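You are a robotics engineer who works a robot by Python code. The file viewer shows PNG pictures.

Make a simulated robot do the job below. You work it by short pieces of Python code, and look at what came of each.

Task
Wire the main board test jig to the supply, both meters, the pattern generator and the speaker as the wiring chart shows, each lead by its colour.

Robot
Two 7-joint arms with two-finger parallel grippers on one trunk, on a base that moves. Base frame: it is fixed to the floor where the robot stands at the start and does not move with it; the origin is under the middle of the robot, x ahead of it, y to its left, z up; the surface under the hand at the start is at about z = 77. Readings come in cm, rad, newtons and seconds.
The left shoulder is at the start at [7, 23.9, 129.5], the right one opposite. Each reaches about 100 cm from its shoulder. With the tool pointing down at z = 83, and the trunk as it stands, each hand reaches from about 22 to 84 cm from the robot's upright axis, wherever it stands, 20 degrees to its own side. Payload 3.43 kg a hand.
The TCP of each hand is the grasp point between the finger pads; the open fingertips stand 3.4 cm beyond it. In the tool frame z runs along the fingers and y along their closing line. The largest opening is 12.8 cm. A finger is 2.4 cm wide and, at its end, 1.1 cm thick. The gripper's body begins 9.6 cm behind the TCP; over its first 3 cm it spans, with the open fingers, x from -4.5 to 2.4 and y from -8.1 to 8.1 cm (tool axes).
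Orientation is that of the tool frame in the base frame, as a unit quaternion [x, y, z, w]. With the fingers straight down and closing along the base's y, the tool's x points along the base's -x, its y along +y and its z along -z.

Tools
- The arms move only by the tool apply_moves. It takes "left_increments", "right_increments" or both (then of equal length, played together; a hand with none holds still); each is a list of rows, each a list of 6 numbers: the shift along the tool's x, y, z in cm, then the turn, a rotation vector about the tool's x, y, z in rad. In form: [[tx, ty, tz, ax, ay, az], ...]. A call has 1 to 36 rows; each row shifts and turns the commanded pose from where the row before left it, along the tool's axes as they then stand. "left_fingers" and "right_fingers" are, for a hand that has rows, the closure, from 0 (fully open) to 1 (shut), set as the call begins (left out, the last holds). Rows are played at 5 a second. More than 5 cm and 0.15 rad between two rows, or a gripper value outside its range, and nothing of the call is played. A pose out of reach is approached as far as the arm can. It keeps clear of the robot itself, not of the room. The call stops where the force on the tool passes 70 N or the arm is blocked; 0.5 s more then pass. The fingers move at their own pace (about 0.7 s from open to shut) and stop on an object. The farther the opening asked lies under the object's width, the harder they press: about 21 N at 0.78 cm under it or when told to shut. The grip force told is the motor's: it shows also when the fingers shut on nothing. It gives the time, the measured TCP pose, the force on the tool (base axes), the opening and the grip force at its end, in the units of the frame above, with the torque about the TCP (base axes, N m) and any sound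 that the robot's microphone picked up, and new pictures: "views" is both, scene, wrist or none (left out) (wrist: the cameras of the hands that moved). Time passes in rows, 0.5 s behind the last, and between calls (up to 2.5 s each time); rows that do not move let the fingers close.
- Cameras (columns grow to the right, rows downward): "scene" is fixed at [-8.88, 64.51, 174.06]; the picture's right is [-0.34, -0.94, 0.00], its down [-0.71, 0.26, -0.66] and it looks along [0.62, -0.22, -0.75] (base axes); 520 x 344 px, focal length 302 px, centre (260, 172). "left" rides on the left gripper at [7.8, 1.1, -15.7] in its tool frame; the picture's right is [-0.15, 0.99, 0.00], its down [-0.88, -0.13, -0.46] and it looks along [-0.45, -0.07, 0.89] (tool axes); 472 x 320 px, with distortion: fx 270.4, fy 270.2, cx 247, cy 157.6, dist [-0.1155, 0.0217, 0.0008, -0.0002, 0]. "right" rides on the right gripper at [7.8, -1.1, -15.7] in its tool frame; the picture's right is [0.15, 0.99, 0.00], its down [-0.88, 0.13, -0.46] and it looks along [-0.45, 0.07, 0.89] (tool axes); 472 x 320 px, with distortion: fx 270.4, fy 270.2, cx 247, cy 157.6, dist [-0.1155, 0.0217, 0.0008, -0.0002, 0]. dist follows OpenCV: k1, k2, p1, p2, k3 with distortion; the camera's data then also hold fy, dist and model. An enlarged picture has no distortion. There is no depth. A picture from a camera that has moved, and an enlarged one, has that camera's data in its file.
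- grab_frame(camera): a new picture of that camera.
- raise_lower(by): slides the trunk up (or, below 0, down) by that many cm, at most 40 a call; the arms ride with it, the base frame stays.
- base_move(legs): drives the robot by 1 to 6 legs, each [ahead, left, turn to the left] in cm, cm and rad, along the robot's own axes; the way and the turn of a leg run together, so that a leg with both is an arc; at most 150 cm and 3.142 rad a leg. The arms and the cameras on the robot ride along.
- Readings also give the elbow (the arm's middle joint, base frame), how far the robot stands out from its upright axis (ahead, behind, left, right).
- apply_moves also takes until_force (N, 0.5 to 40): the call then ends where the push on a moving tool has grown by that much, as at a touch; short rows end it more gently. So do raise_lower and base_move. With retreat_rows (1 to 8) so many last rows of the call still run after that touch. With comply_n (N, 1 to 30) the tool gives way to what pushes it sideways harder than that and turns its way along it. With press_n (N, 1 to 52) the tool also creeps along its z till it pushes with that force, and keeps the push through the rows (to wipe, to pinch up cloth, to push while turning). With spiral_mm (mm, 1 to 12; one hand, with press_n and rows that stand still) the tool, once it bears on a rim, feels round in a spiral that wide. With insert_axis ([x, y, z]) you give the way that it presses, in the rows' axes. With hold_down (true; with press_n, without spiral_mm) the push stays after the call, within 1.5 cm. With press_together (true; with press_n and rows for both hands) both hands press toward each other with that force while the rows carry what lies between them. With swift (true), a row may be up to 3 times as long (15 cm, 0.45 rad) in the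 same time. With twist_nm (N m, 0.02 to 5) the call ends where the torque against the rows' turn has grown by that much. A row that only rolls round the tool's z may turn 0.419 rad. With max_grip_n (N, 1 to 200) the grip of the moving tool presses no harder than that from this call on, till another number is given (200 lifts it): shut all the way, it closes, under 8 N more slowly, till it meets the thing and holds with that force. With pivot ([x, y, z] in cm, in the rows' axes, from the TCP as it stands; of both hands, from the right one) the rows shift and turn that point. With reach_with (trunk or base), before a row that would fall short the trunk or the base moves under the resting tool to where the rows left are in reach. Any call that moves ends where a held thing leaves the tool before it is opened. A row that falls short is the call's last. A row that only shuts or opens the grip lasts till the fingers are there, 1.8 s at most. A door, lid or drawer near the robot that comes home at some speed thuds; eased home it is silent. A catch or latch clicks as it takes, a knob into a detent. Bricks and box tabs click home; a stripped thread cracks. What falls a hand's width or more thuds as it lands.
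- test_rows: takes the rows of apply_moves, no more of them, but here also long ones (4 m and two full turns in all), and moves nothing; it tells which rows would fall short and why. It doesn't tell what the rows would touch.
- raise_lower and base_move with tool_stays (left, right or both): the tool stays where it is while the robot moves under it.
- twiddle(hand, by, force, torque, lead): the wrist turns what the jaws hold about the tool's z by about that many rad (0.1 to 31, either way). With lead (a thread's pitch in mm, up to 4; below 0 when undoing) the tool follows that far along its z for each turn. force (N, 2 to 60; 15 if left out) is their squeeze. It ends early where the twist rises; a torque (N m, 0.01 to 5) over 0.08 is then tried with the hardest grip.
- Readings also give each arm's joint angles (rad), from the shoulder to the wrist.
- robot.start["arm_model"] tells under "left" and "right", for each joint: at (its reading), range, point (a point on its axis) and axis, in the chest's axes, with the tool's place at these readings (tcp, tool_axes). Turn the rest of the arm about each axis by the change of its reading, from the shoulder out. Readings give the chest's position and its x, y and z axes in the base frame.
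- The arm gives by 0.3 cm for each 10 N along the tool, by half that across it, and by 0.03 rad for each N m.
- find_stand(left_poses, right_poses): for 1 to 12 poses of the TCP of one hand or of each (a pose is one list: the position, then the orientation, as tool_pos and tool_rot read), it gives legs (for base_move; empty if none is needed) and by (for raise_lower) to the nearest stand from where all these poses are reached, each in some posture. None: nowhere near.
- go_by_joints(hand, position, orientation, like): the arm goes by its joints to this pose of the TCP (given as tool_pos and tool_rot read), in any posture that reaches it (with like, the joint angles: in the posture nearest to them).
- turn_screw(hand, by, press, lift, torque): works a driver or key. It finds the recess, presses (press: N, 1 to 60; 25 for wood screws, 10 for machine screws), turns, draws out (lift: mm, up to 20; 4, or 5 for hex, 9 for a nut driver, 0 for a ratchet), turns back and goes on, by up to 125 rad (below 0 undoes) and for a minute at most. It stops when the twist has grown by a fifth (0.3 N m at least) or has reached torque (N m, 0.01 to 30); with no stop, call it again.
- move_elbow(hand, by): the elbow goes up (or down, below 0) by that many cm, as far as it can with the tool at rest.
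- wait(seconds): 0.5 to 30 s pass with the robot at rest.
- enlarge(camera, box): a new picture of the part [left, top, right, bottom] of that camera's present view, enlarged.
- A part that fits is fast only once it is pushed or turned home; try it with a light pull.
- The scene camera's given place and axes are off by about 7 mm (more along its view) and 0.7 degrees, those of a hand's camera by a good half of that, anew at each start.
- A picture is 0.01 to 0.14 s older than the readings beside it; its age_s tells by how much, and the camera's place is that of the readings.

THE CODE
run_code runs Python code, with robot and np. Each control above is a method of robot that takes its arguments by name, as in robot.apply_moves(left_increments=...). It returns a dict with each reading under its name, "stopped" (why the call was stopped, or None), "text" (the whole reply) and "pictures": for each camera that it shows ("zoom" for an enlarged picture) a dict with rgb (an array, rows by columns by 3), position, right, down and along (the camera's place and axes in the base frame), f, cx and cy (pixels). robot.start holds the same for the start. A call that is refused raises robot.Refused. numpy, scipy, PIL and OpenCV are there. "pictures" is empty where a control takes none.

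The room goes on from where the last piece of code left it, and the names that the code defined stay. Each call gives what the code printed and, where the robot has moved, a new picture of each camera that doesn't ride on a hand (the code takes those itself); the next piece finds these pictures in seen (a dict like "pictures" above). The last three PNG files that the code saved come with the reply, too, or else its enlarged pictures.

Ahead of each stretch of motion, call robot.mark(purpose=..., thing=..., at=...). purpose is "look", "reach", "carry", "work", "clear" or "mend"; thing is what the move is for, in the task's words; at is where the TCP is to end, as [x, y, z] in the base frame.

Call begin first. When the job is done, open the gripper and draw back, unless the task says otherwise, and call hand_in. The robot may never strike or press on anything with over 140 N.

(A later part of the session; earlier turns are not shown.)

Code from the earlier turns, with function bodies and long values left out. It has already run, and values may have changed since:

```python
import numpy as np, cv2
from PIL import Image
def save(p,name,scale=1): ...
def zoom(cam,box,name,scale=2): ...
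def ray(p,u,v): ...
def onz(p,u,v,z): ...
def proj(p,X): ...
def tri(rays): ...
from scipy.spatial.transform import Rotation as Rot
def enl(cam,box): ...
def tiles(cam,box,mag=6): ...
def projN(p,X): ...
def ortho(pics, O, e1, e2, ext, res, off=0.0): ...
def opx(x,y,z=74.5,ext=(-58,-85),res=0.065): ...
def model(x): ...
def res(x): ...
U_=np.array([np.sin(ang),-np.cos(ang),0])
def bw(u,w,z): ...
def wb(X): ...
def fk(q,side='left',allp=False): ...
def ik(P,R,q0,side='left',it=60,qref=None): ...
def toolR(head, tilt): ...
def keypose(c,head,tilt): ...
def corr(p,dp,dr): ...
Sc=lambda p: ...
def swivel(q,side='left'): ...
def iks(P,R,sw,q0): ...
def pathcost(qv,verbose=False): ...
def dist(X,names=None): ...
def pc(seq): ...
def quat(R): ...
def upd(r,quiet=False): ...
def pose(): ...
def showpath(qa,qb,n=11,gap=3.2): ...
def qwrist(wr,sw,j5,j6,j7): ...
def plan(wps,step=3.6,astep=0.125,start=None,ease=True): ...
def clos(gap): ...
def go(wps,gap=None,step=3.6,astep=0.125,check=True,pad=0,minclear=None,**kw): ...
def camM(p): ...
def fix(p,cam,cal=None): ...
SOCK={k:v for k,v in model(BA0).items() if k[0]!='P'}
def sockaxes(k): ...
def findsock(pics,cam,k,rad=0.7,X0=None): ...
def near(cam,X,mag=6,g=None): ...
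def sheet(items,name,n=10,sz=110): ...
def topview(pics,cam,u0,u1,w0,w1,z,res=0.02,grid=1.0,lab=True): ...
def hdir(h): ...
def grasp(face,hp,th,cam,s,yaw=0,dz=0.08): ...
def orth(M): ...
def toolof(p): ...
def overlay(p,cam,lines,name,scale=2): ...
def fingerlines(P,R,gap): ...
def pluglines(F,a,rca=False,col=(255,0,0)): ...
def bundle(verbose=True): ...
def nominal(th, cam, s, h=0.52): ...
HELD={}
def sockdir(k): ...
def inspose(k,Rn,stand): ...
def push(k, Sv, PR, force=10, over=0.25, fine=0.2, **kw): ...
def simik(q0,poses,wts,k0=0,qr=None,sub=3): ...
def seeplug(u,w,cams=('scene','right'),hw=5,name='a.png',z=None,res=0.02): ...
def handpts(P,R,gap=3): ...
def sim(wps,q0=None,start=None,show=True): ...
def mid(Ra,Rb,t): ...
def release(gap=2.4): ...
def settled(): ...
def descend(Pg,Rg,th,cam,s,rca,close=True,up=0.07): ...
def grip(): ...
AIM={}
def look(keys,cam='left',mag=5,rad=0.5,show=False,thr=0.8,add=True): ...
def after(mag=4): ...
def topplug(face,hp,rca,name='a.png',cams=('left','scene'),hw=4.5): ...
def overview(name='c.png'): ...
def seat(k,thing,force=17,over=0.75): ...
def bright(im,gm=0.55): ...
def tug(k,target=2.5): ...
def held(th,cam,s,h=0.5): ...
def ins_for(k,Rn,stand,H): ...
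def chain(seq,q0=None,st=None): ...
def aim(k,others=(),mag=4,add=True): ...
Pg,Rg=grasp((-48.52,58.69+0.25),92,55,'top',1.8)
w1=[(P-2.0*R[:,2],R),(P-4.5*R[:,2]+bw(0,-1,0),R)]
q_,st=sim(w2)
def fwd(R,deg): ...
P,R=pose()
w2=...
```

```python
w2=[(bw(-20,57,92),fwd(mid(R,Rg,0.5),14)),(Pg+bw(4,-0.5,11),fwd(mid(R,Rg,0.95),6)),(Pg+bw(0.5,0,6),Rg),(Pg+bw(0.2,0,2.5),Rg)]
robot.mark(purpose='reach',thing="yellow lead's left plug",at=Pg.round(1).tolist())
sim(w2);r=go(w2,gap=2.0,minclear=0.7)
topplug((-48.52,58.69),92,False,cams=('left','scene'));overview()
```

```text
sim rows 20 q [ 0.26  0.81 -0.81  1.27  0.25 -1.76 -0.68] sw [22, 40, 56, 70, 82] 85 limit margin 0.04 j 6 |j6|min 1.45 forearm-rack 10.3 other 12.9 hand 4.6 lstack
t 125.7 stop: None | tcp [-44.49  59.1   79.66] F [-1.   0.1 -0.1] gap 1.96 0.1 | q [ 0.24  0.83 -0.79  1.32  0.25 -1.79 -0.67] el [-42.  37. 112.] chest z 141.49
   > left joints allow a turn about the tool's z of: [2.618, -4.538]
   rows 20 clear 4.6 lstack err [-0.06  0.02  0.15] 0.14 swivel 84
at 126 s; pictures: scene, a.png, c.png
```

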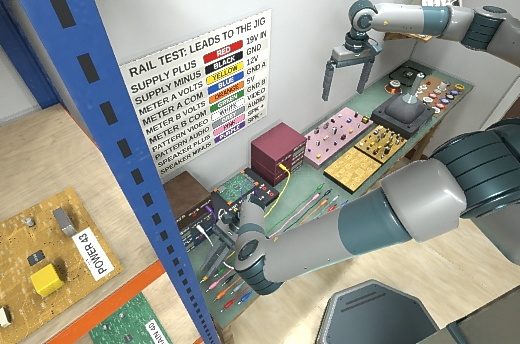

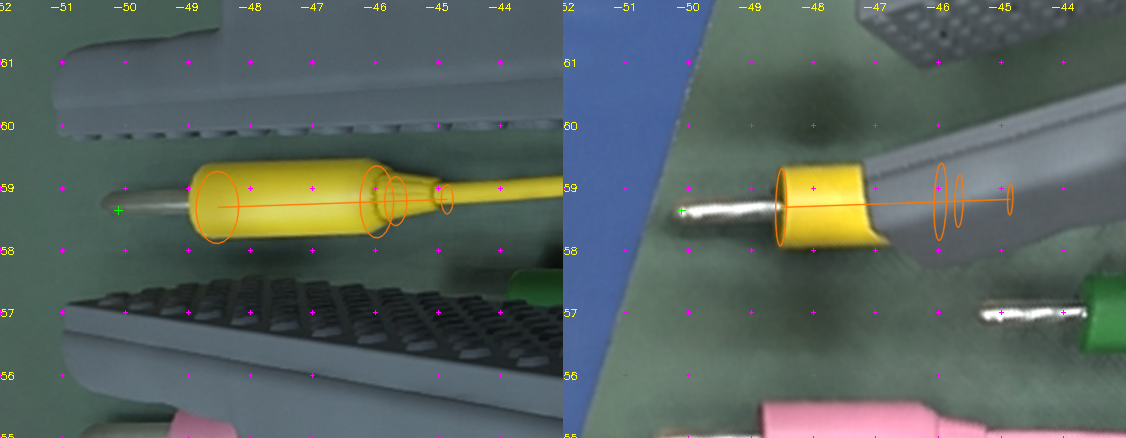

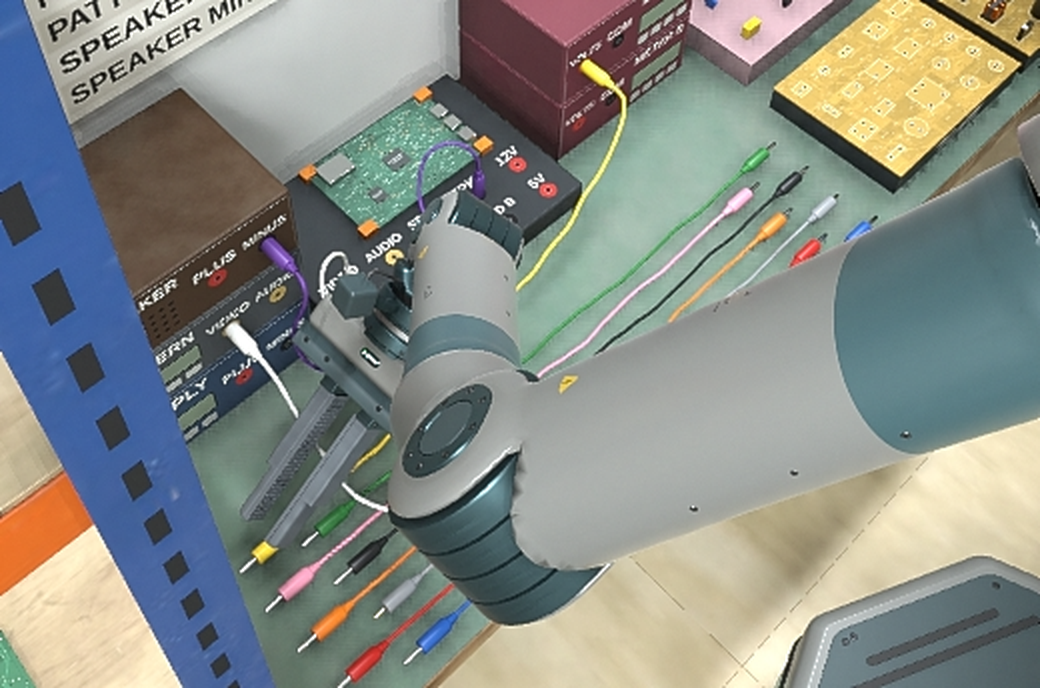

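```python
Pg,Rg=grasp((-48.63,58.81+0.22),92,55,'top',1.8)
ok=descend(Pg,Rg,55,'top',1.8,False);print(ok);overview()
```

```text
t 129.1 stop: None | tcp [-44.96  59.01  76.96] F [-0.4 -0.1  0.1] gap 1.96 0.0 | q [ 0.24  0.78 -0.81  1.21  0.22 -1.72 -0.67] el [-41.  37. 111.] chest z 141.49
   > left joints allow a turn about the tool's z of: [2.618, -4.538]
   > a touch in row 12; it went on from row 15
corner [-47.05  58.88  73.98] err [-0.21 -0.22 -0.11]
gap 1.05 21.3 [0.4 0.  0. ]
True
at 130 s; pictures: scene, a.png, c.png
```

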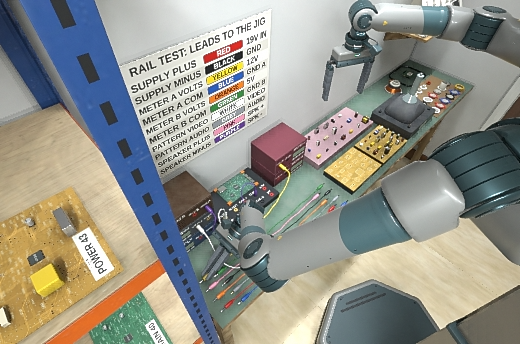

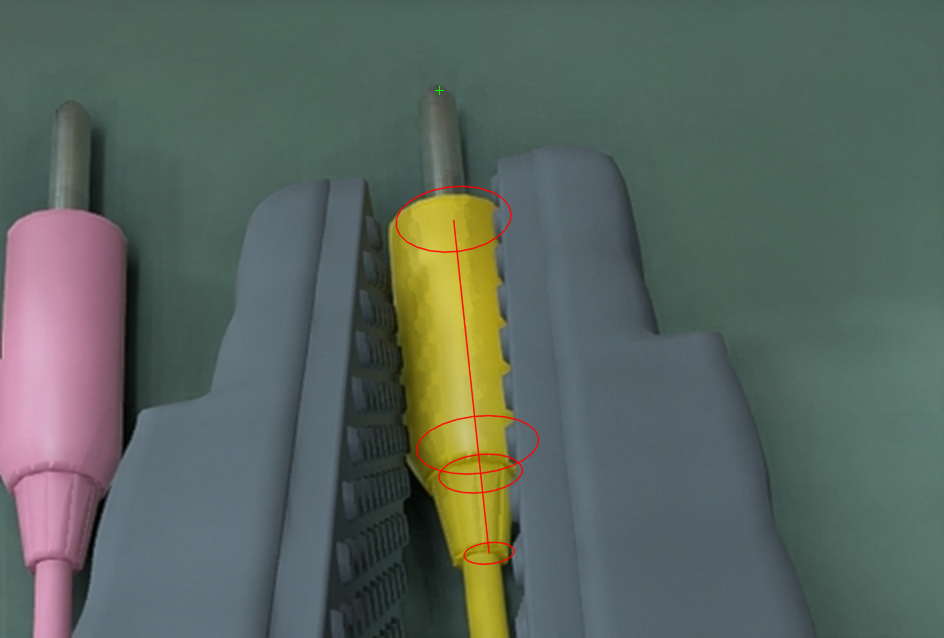

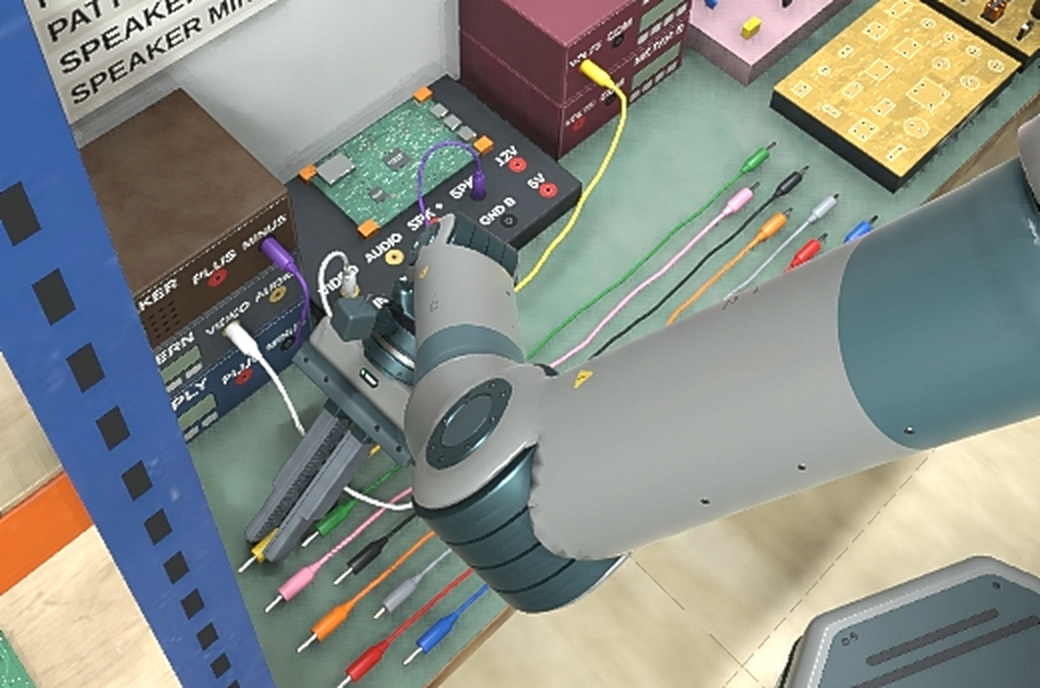

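```python
P,R=pose();Pj,Rj=inspose('J41',toolR(150,-35),2.8)
for t1,t2 in ((0.05,0.2),(0.1,0.3)):
    wA=[(P+bw(1.5,-1.5,3),R),(P+bw(6,-10,5.5),mid(R,Rj,t1)),(P+bw(13,-12.5,8),mid(R,Rj,t2))]
    q_,st=sim(wA)
    wB=[(bw(-17,55,87),mid(R,Rj,0.7)),(Pj+bw(-1,-3,3),mid(R,Rj,0.95)),(Pj,Rj)]
    sim(wB,q_,st)
```

```text
sim rows 8 q [-0.02  0.83 -0.6   1.94  0.36 -2.03 -0.25] sw [84, 84, 84, 83, 81, 78, 74, 71] 71 limit margin -0.02 j 6 |j6|min 1.76 forearm-rack 11.5 other 13.5 hand 5.2 lstack
sim rows 14 q [ 0.06  0.45 -0.14  1.67  0.41 -1.05  0.08] sw [70, 64, 59, 54, 48, 42, 37] 36 limit margin -0.01 j 6 |j6|min 1.05 forearm-rack 12.8 other 22.0 hand 2.9 meters
sim rows 8 q [-0.1   0.87 -0.5   2.01  0.42 -1.9  -0.16] sw [84, 84, 83, 83, 81, 79, 76, 74] 74 limit margin 0.07 j 6 |j6|min 1.77 forearm-rack 10.8 other 13.6 hand 5.3 lstack
sim rows 12 q [ 0.07  0.47 -0.17  1.67  0.41 -1.04  0.11] sw [72, 64, 57, 51, 44, 39] 38 limit margin 0.12 j 6 |j6|min 1.04 forearm-rack 12.3 other 22.0 hand 2.9 meters
at 130 s; pictures: none, as the robot has not moved
```

```python
robot.mark(purpose='carry',thing='yellow lead to jig 12V',at=inspose('J41',Rj,0)[0].round(1).tolist())
r=go(wA,step=3,minclear=0.7)
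overview();zoom('right',[250,0,472,150],'b.png');save(robot.grab_frame(camera='left')['pictures']['left'],'a.png',2)
```

```text
t 132.0 stop: None | tcp [-31.89  46.25  85.13] F [ 0.5 -0.1 -0.3] gap 1.05 20.7 | q [-0.11  0.87 -0.5   2.03  0.43 -1.91 -0.15] el [-48.  29. 112.] chest z 141.49
   > left joints allow a turn about the tool's z of: [3.316, -3.491]
   rows 9 clear 5.1 lstack err [ 0.06 -0.31  0.12] 0.48 swivel 74
at 132 s; pictures: scene, c.png, b.png, a.png
```

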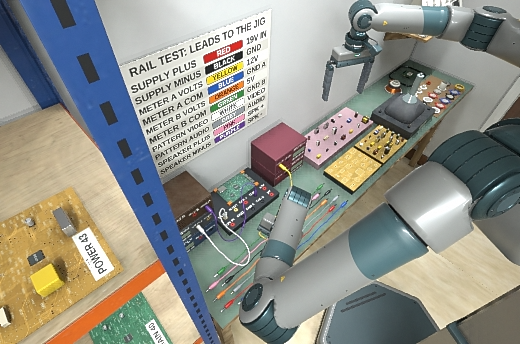

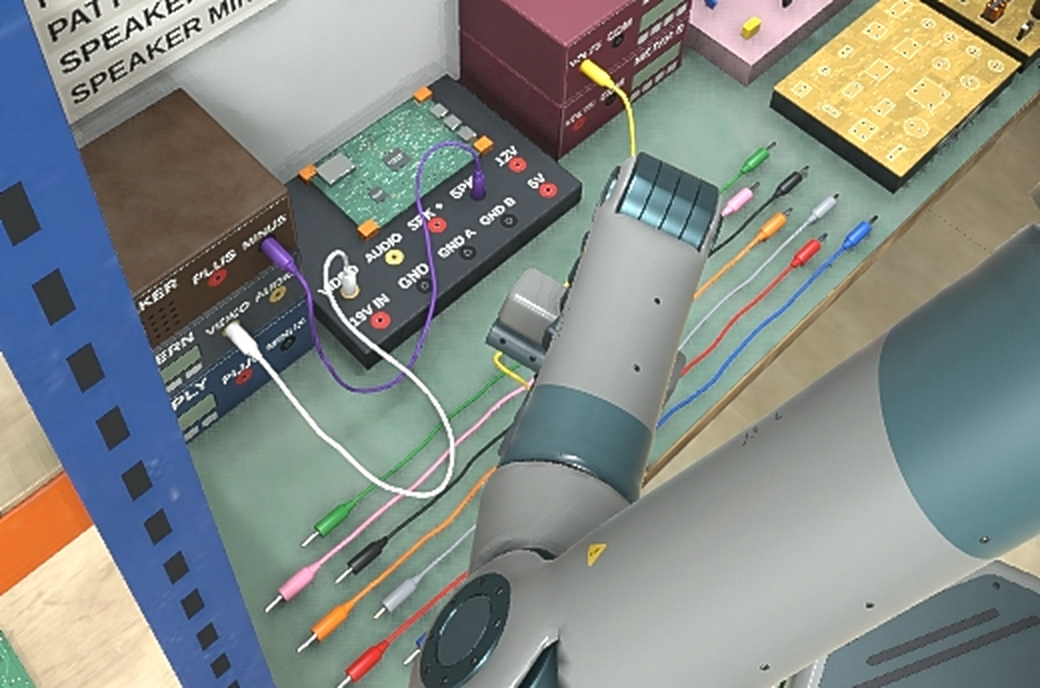

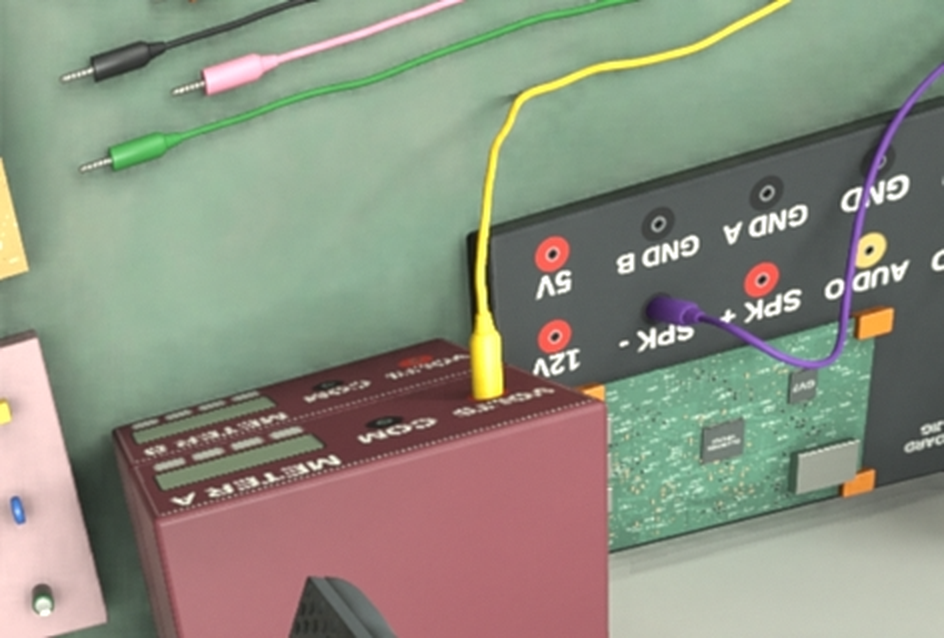

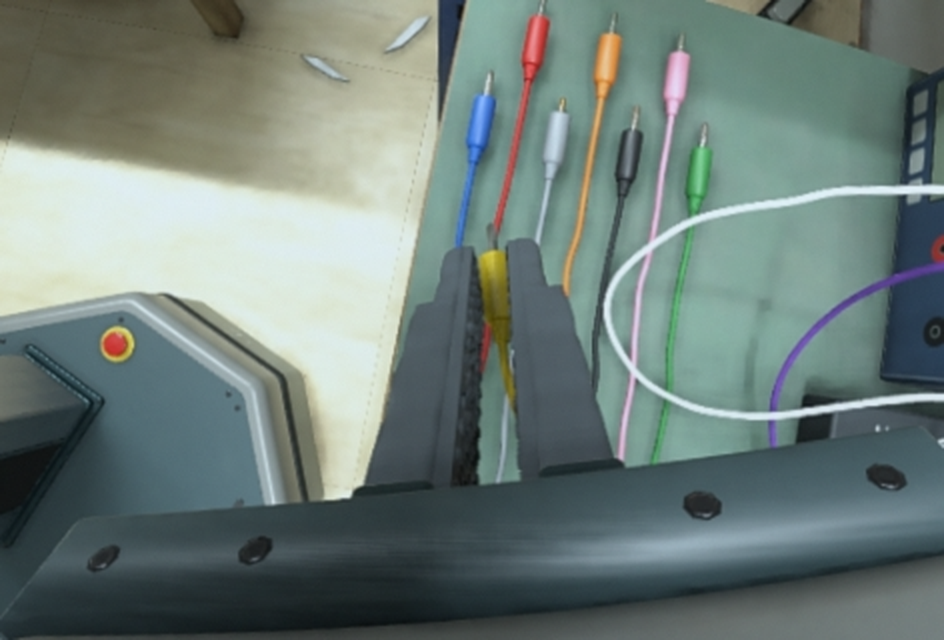

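```python
r=go(wB,minclear=0.7)
g=aim('J41',['J40','J30']);overview()
```

```text
t 135.1 stop: None | tcp [-8.56 69.52 83.75] F [-0.1 -0.1  0.2] gap 1.05 21.2 | q [ 0.06  0.47 -0.16  1.68  0.41 -1.04  0.11] el [-34.  29. 103.] chest z 141.43
   > left joints allow a turn about the tool's z of: [5.236, -2.269]
   rows 12 clear 3.0 jig err [0.15 0.16 0.03] 0.32 swivel 38
J41 0.71 [-0.11 -0.08  0.  ] | J40 0.98 [-0.11 -0.07  0.  ] | J30 0.98 [-0.09 -0.08  0.  ] | 
offset [-0.11 -0.08  0.  ] lat [-0.23 -0.35  0.  ] dist 2.89 axis [ 0.002  0.003 -1.   ]
at 135 s; pictures: scene, a.png, c.png
```

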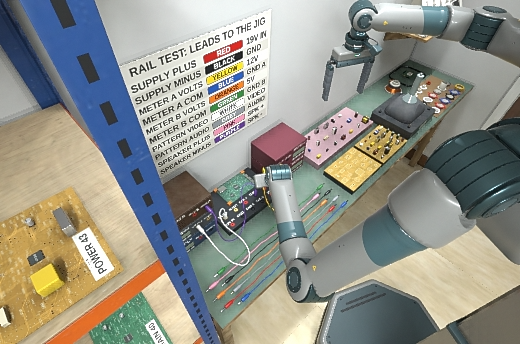

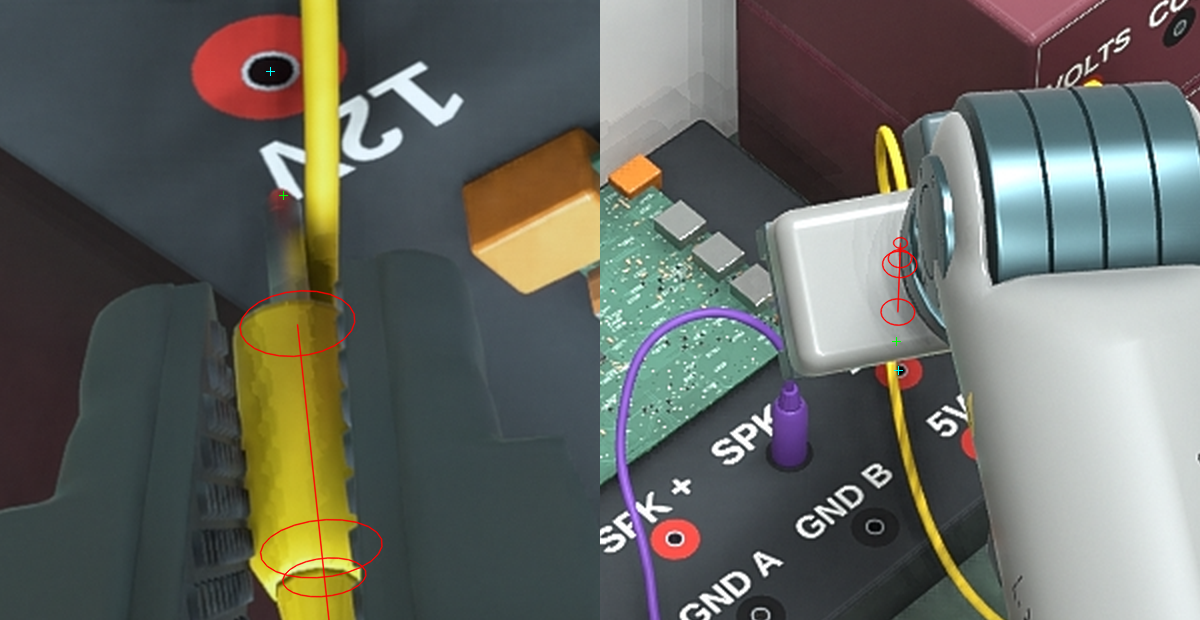

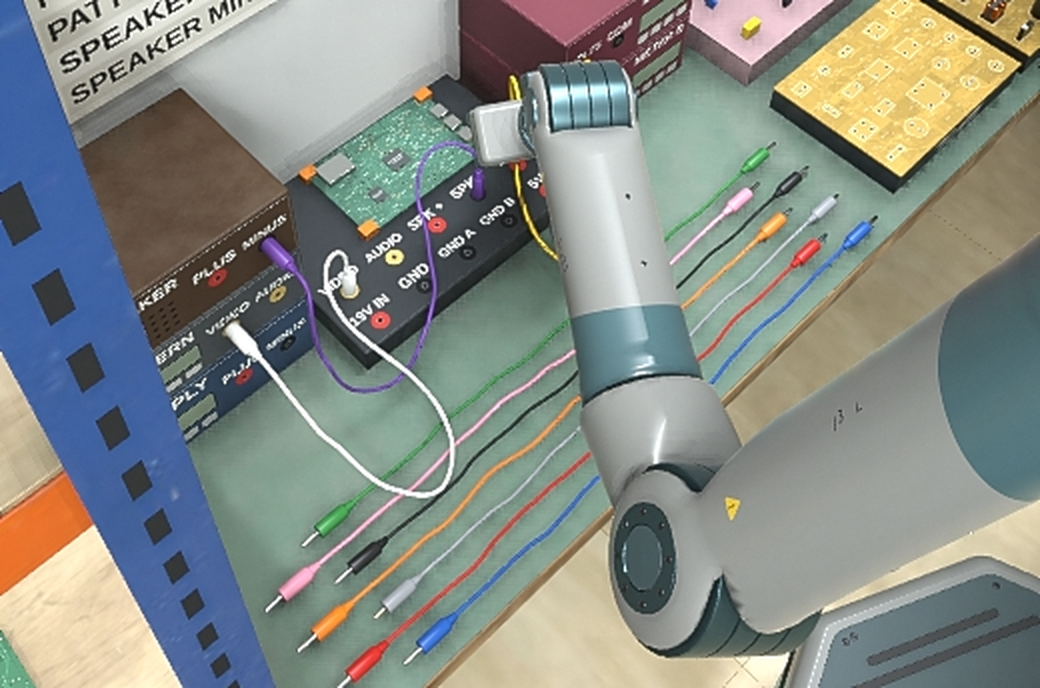

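```python
pr=near('right',SOCK['J41']+bw(0,-3,3),3);save(pr,'b.png',2)
pl=near('left',SOCK['J41']+bw(0,-1,0),1.6);save(pl,'a.png',2)
ps=near('scene',SOCK['J41']+bw(0,-4,3),4.5);save(ps,'c.png',2)
```

```text
at 135 s; pictures: b.png, a.png, c.png
```

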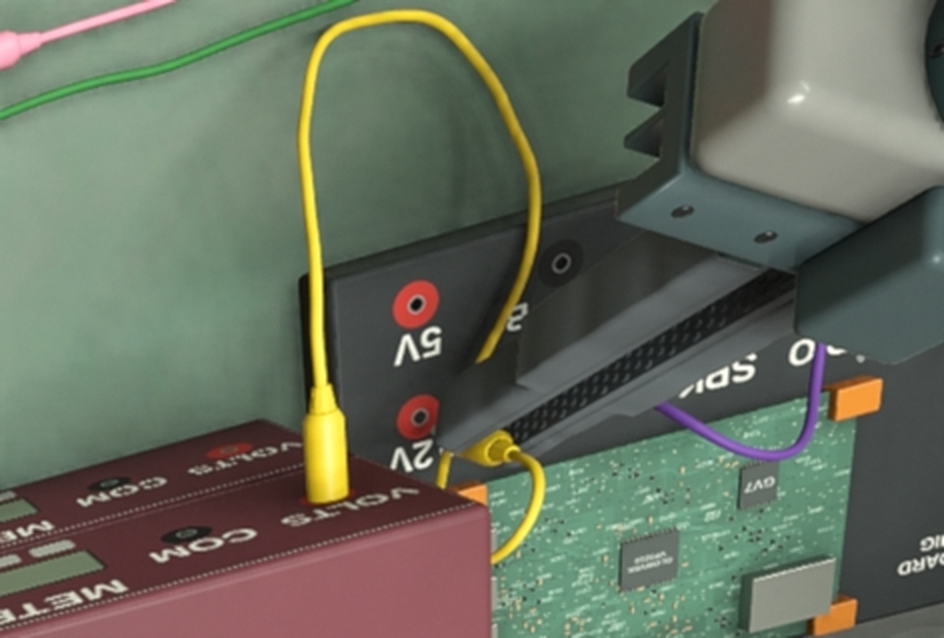

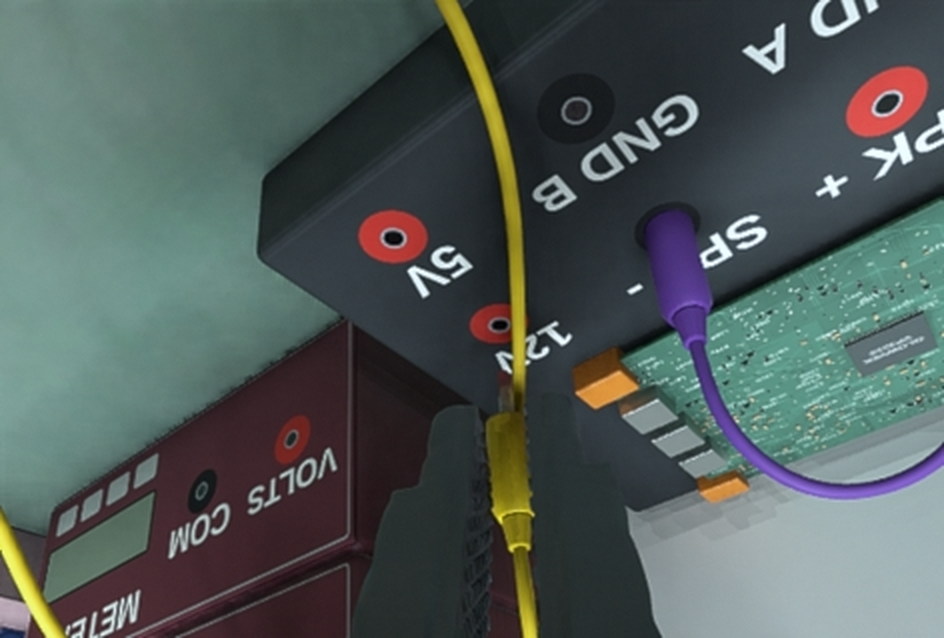

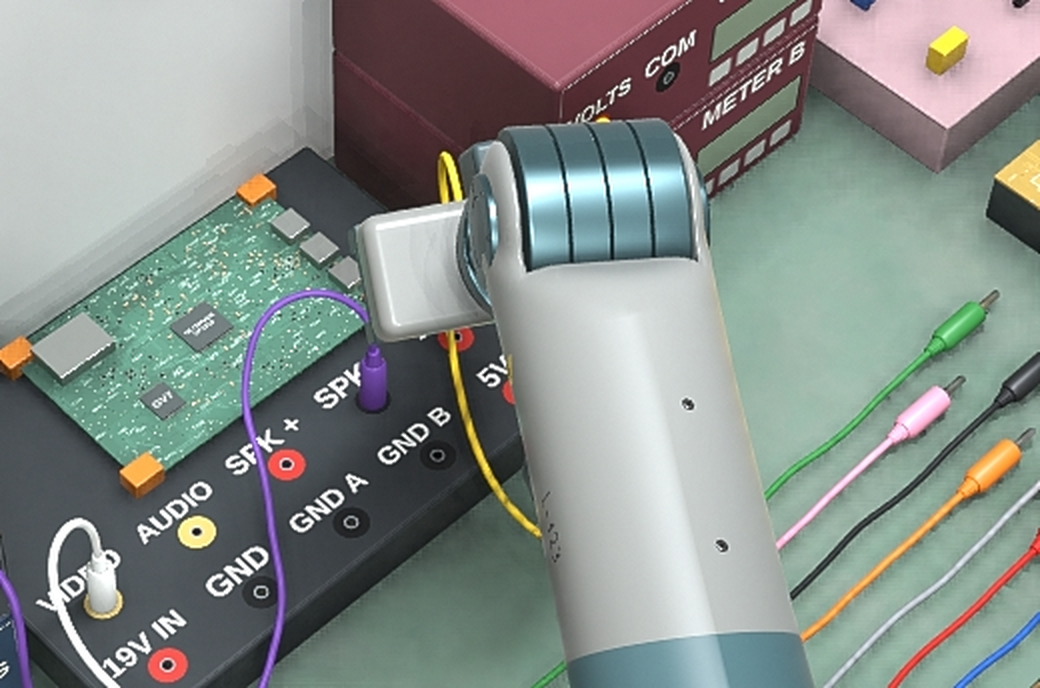

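```python
robot.mark(purpose='mend',thing='yellow cord caught under its own plug',at=(Pj+bw(-2.5,-2,6)).round(1).tolist())
r=go([(Pj+bw(-0.5,-0.5,3.5),Rj),(Pj+bw(-2.5,-2,6),Rj)],step=2.5,minclear=0.7)
def three(k):
    pr=near('right',SOCK[k]+bw(0,-3,3),3);save(pr,'b.png',2)
    save(robot.grab_frame(camera='left')['pictures']['left'],'a.png',2)
    ps=near('scene',SOCK[k]+bw(0,-4,3),4.5);save(ps,'c.png',2)
three('J41')
```

```text
t 136.4 stop: None | tcp [-11.    67.49  89.75] F [ 0.2  0.2 -0.1] gap 1.05 20.9 | q [ 0.    0.54 -0.11  1.89  0.46 -1.19  0.17] el [-37.  28. 105.] chest z 141.43
   > left joints allow a turn about the tool's z of: [5.061, -2.269]
   rows 4 clear 3.7 meters err [0.2  0.12 0.03] 0.28 swivel 42
at 136 s; pictures: scene, b.png, a.png, c.png
```

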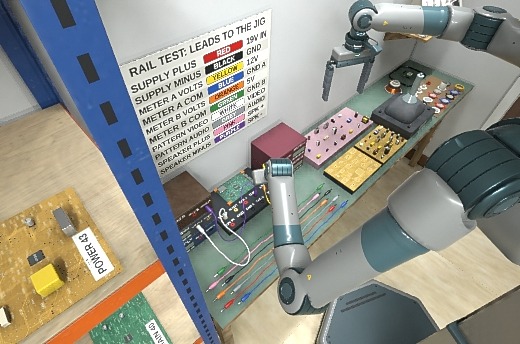

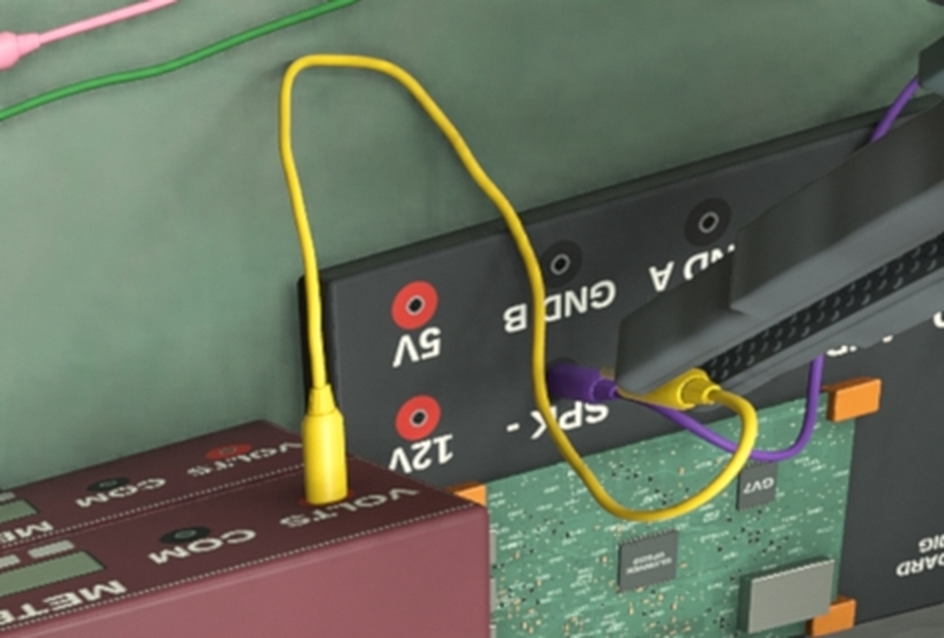

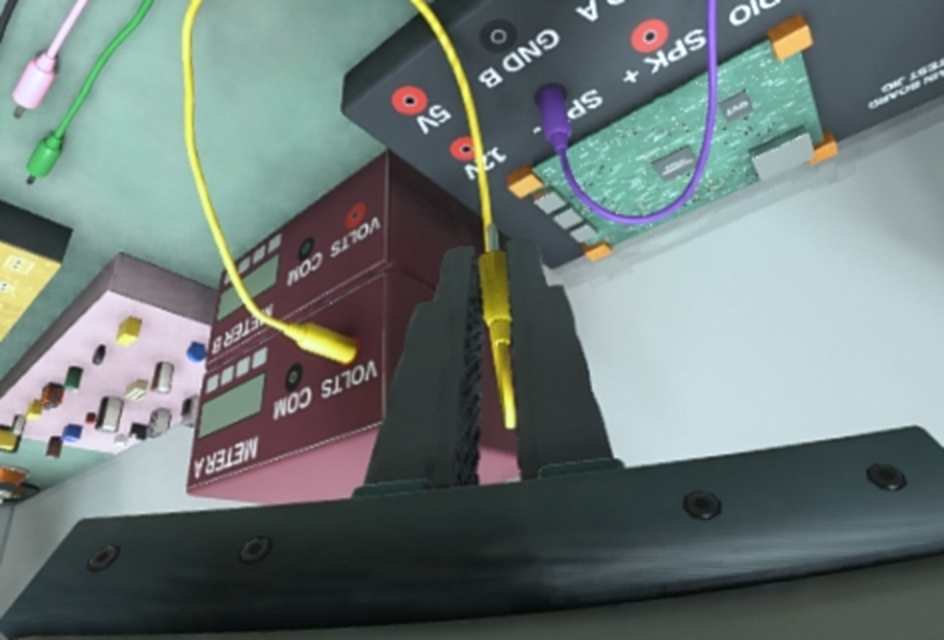

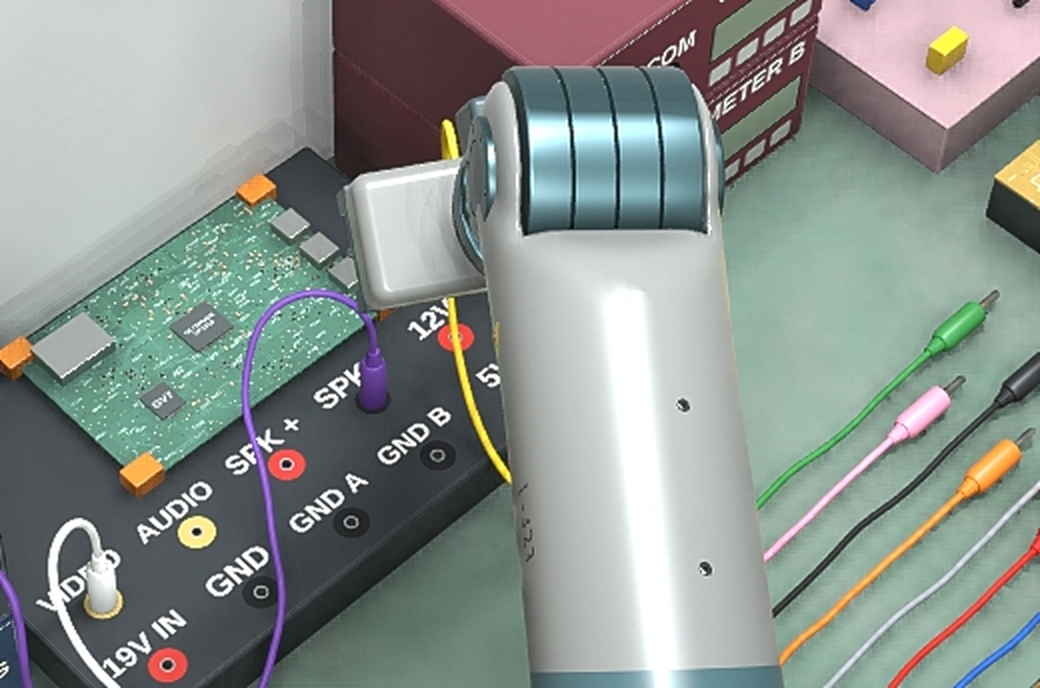

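```python
Pj,Rj=inspose('J41',toolR(118,-35),2.8)
robot.mark(purpose='carry',thing='yellow lead to jig 12V',at=inspose('J41',Rj,0)[0].round(1).tolist())
w=[(Pj+bw(-1.5,0,4.5),Rj),(Pj+bw(-0.7,0,1.5),Rj),(Pj,Rj)]
sim(w);r=go(w,step=2.5,minclear=0.7)
g=aim('J41',['J40','J30'])
save(near('right',SOCK['J41']+bw(0,-3,3),3),'b.png',2);save(g,'c.png',2)
```

```text
sim rows 7 q [ 0.18  0.66 -0.29  1.47  1.02 -0.97 -0.61] sw [44, 48, 51, 54, 56, 55, 54] 54 limit margin 0.67 j 4 |j6|min 0.97 forearm-rack 15.4 other 14.0 hand 3.0 jig
t 138.6 stop: None | tcp [-9.74 70.18 83.67] F [-0.2  0.6  0. ] gap 1.05 21.2 | q [ 0.17  0.68 -0.3   1.5   1.02 -0.96 -0.59] el [-39.  35. 109.] chest z 141.43
   > left joints allow a turn about the tool's z of: [2.618, -5.585]
   rows 8 clear 3.0 jig err [-0.12 -0.14 -0.05] 0.57 swivel 55
J41 0.92 [-0.13 -0.01  0.  ] | J40 0.42 [-0.09 -0.07  0.  ] | J30 0.98 [-0.14 -0.02  0.  ] | 
offset [-0.13 -0.01  0.  ] lat [0.09 0.05 0.  ] dist 2.88 axis [-0.004  0.003 -1.   ]
at 139 s; pictures: scene, a.png, b.png, c.png
```

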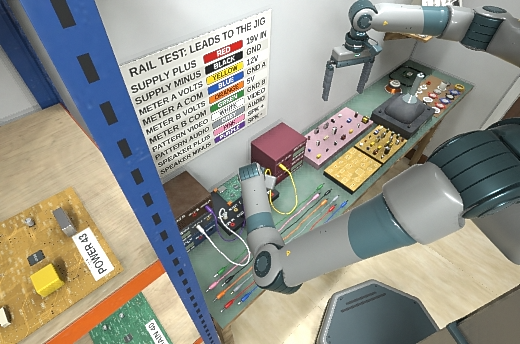

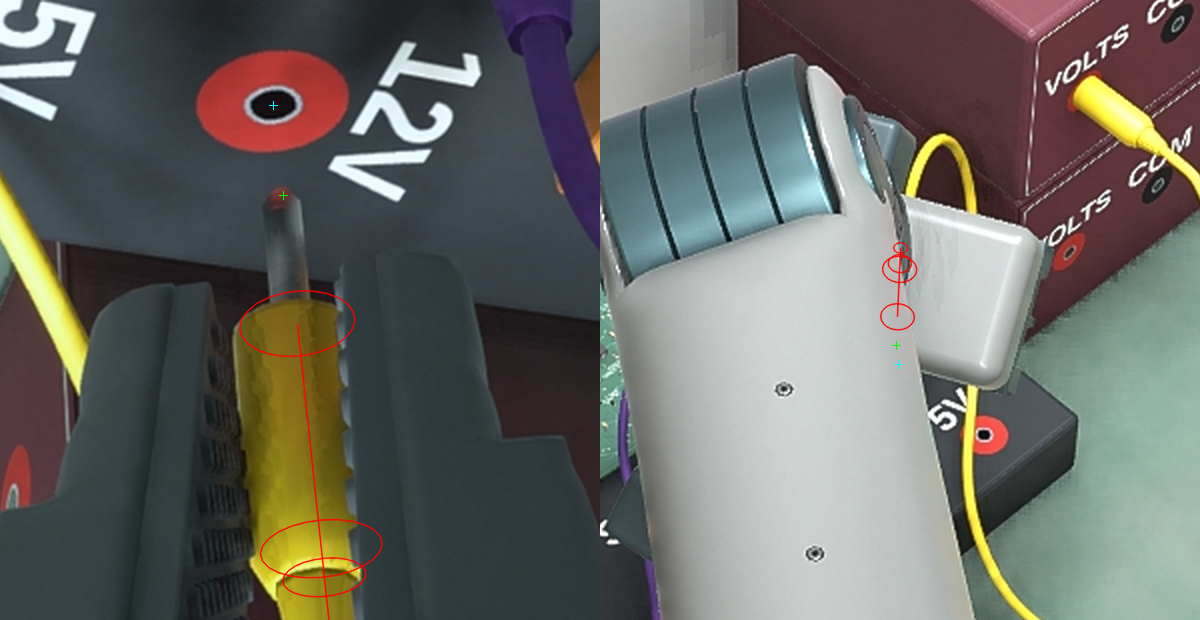

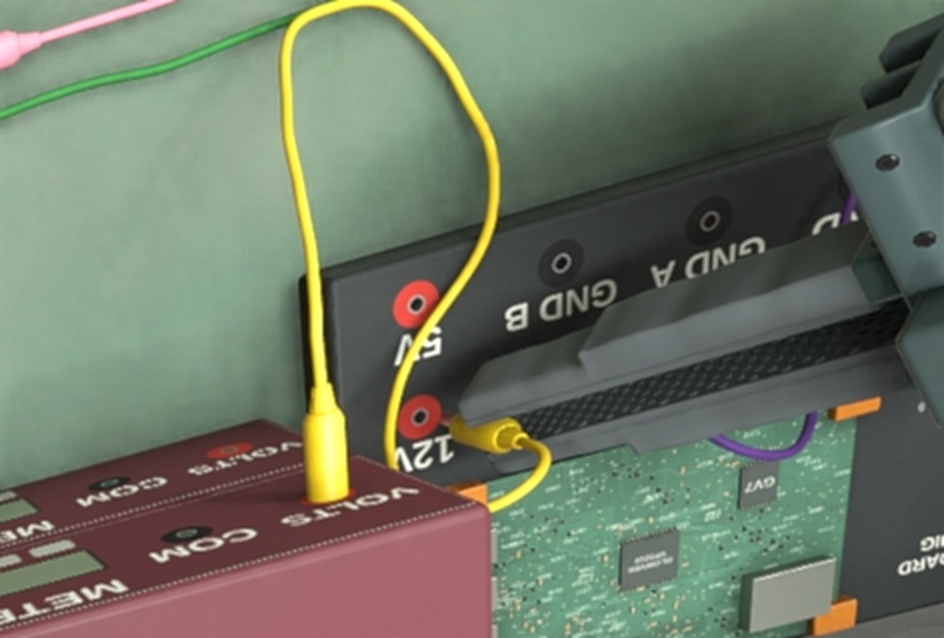

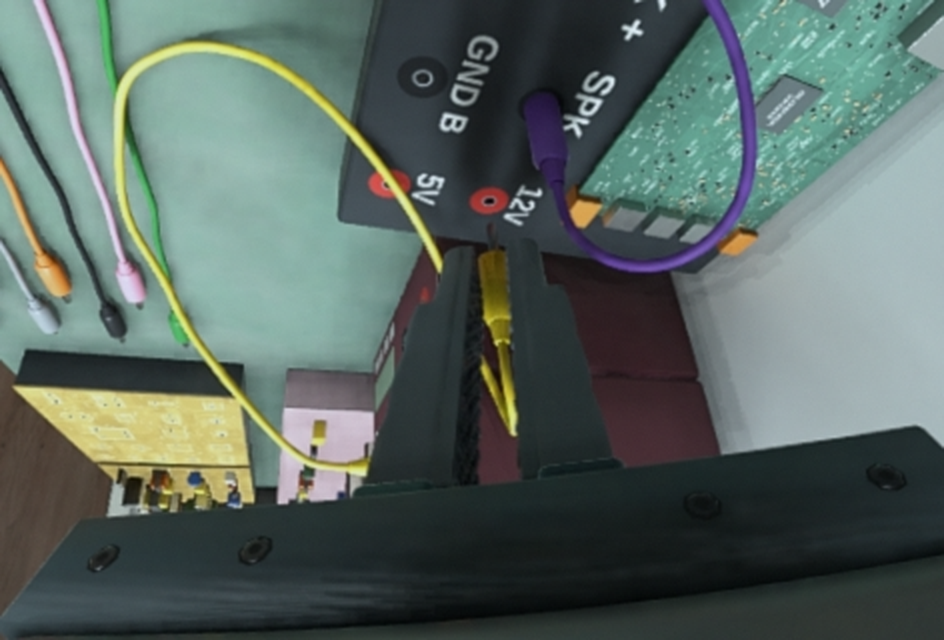

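```python
ok=seat('J41','yellow plug into jig 12V',force=22,over=0.75)
save(near('right',SOCK['J41']+bw(0,-3,3),3),'b.png',2)
```

```text
lateral [0.09 0.05 0.  ] to go 2.88
t 142.2 stop: None | tcp [-9.7  70.27 80.64] F [-0.8 -2.   8.8] gap 1.05 21.0 | q [ 0.18  0.64 -0.32  1.4   1.05 -0.9  -0.68] el [-38.  35. 108.] chest z 141.36
   > left joints allow a turn about the tool's z of: [2.618, -5.585]
   > heard: snap
left to go -0.26 lat [-0.09  0.04  0.  ] torque [ 0.019 -0.25  -0.04 ]
tug: pull 4.1 moved -0.03 []
SEATED
at 143 s; pictures: scene, a.png, b.png
```

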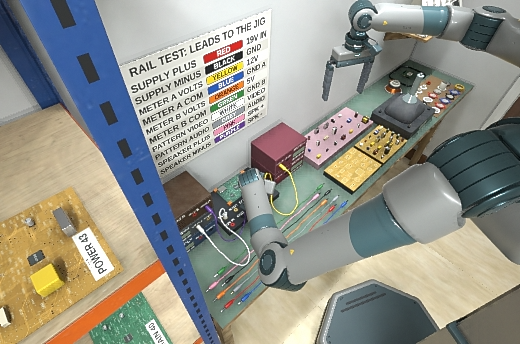

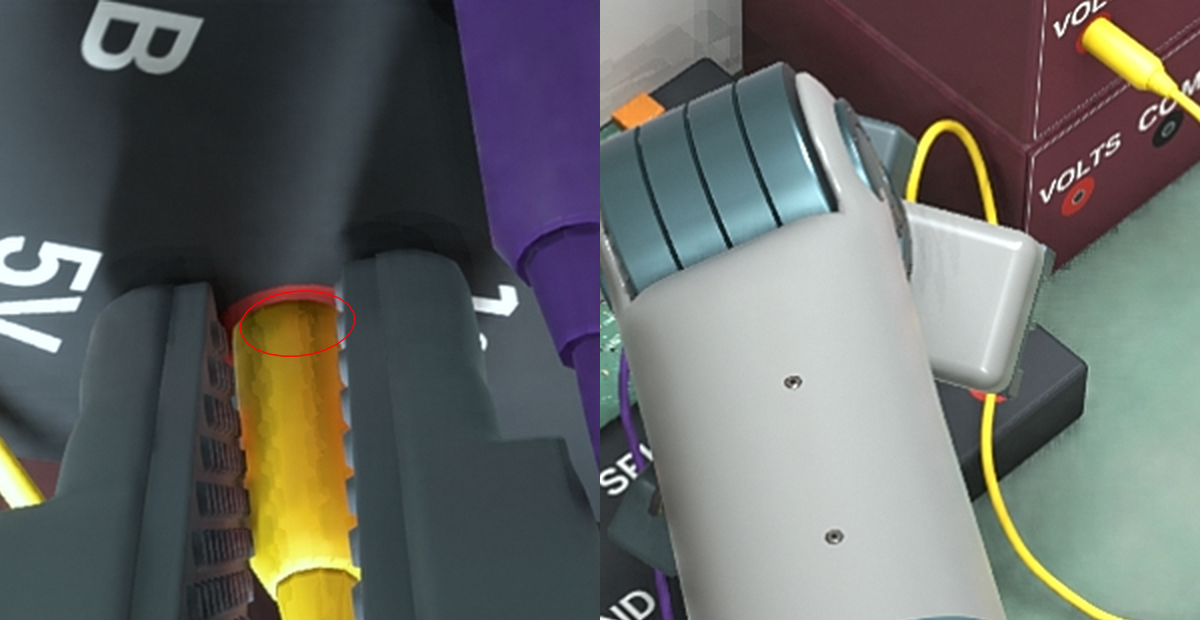

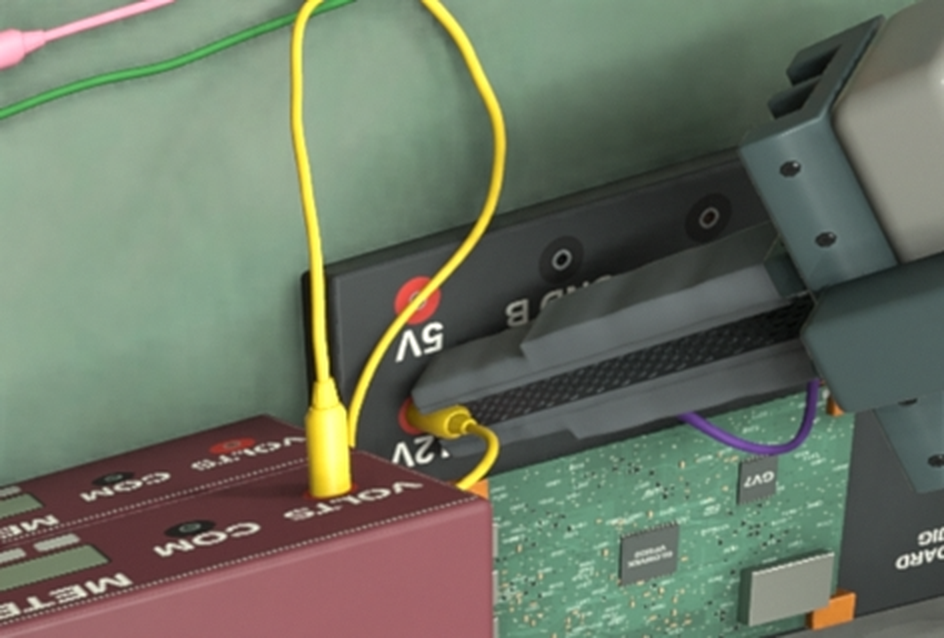

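```python
Pg,Rg=grasp((13.1,57.03),270,45,'bottom',2.05)
P,R=pose()
w1=[(P-2.0*R[:,2],R),(P-6*R[:,2]+bw(0,-0.5,0.5),R)]
w2=[(bw(-8,61,91),mid(R,Rg,0.4)),(Pg+bw(-3,0,11),mid(R,Rg,0.9)),(Pg+bw(-0.6,0,5.5),Rg),(Pg+bw(-0.3,0,2.4),Rg)]
sim(w1+w2)
robot.mark(purpose='clear',thing='yellow plug in jig 12V',at=w1[-1][0].round(1).tolist())
release(2.1);r=go(w1)
robot.mark(purpose='reach',thing="green lead's right plug",at=Pg.round(1).tolist())
r=go(w2,minclear=0.7)
topplug((13.1,57.03),270,False,cams=('left','right'));overview();save(near('right',bw(-3,63,77),2),'b.png',2)
```

```text
sim rows 13 q [ 0.21  0.46 -0.51  1.45  1.16 -0.92 -1.02] sw [55, 60, 61, 56, 50, 46, 44] 44 limit margin 0.66 j 4 |j6|min 0.92 forearm-rack 12.9 other 12.9 hand 1.6 jig
t 145.5 stop: None | tcp [-12.53  68.52  86.24] F [-0.9 -0.   0. ] gap 2.07 0.1 | q [ 0.09  0.74 -0.25  1.61  1.04 -0.98 -0.56] el [-42.  33. 110.] chest z 141.44
   > left joints allow a turn about the tool's z of: [2.793, -5.76]
   rows 3 clear 1.5 jig err [0.18 0.33 0.15] 0.6 swivel 59
t 148.2 stop: None | tcp [ 9.16 56.81 79.9 ] F [ 0.3 -0.3 -0.7] gap 2.07 0.1 | q [ 0.2   0.47 -0.52  1.48  1.16 -0.9  -1.  ] el [-31.  33. 104.] chest z 141.44
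   > left joints allow a turn about the tool's z of: [2.094, -4.363]
   rows 11 clear 6.7 jig err [-0.03 -0.22  0.17] 0.38 swivel 45
at 148 s; pictures: scene, a.png, c.png, b.png
```

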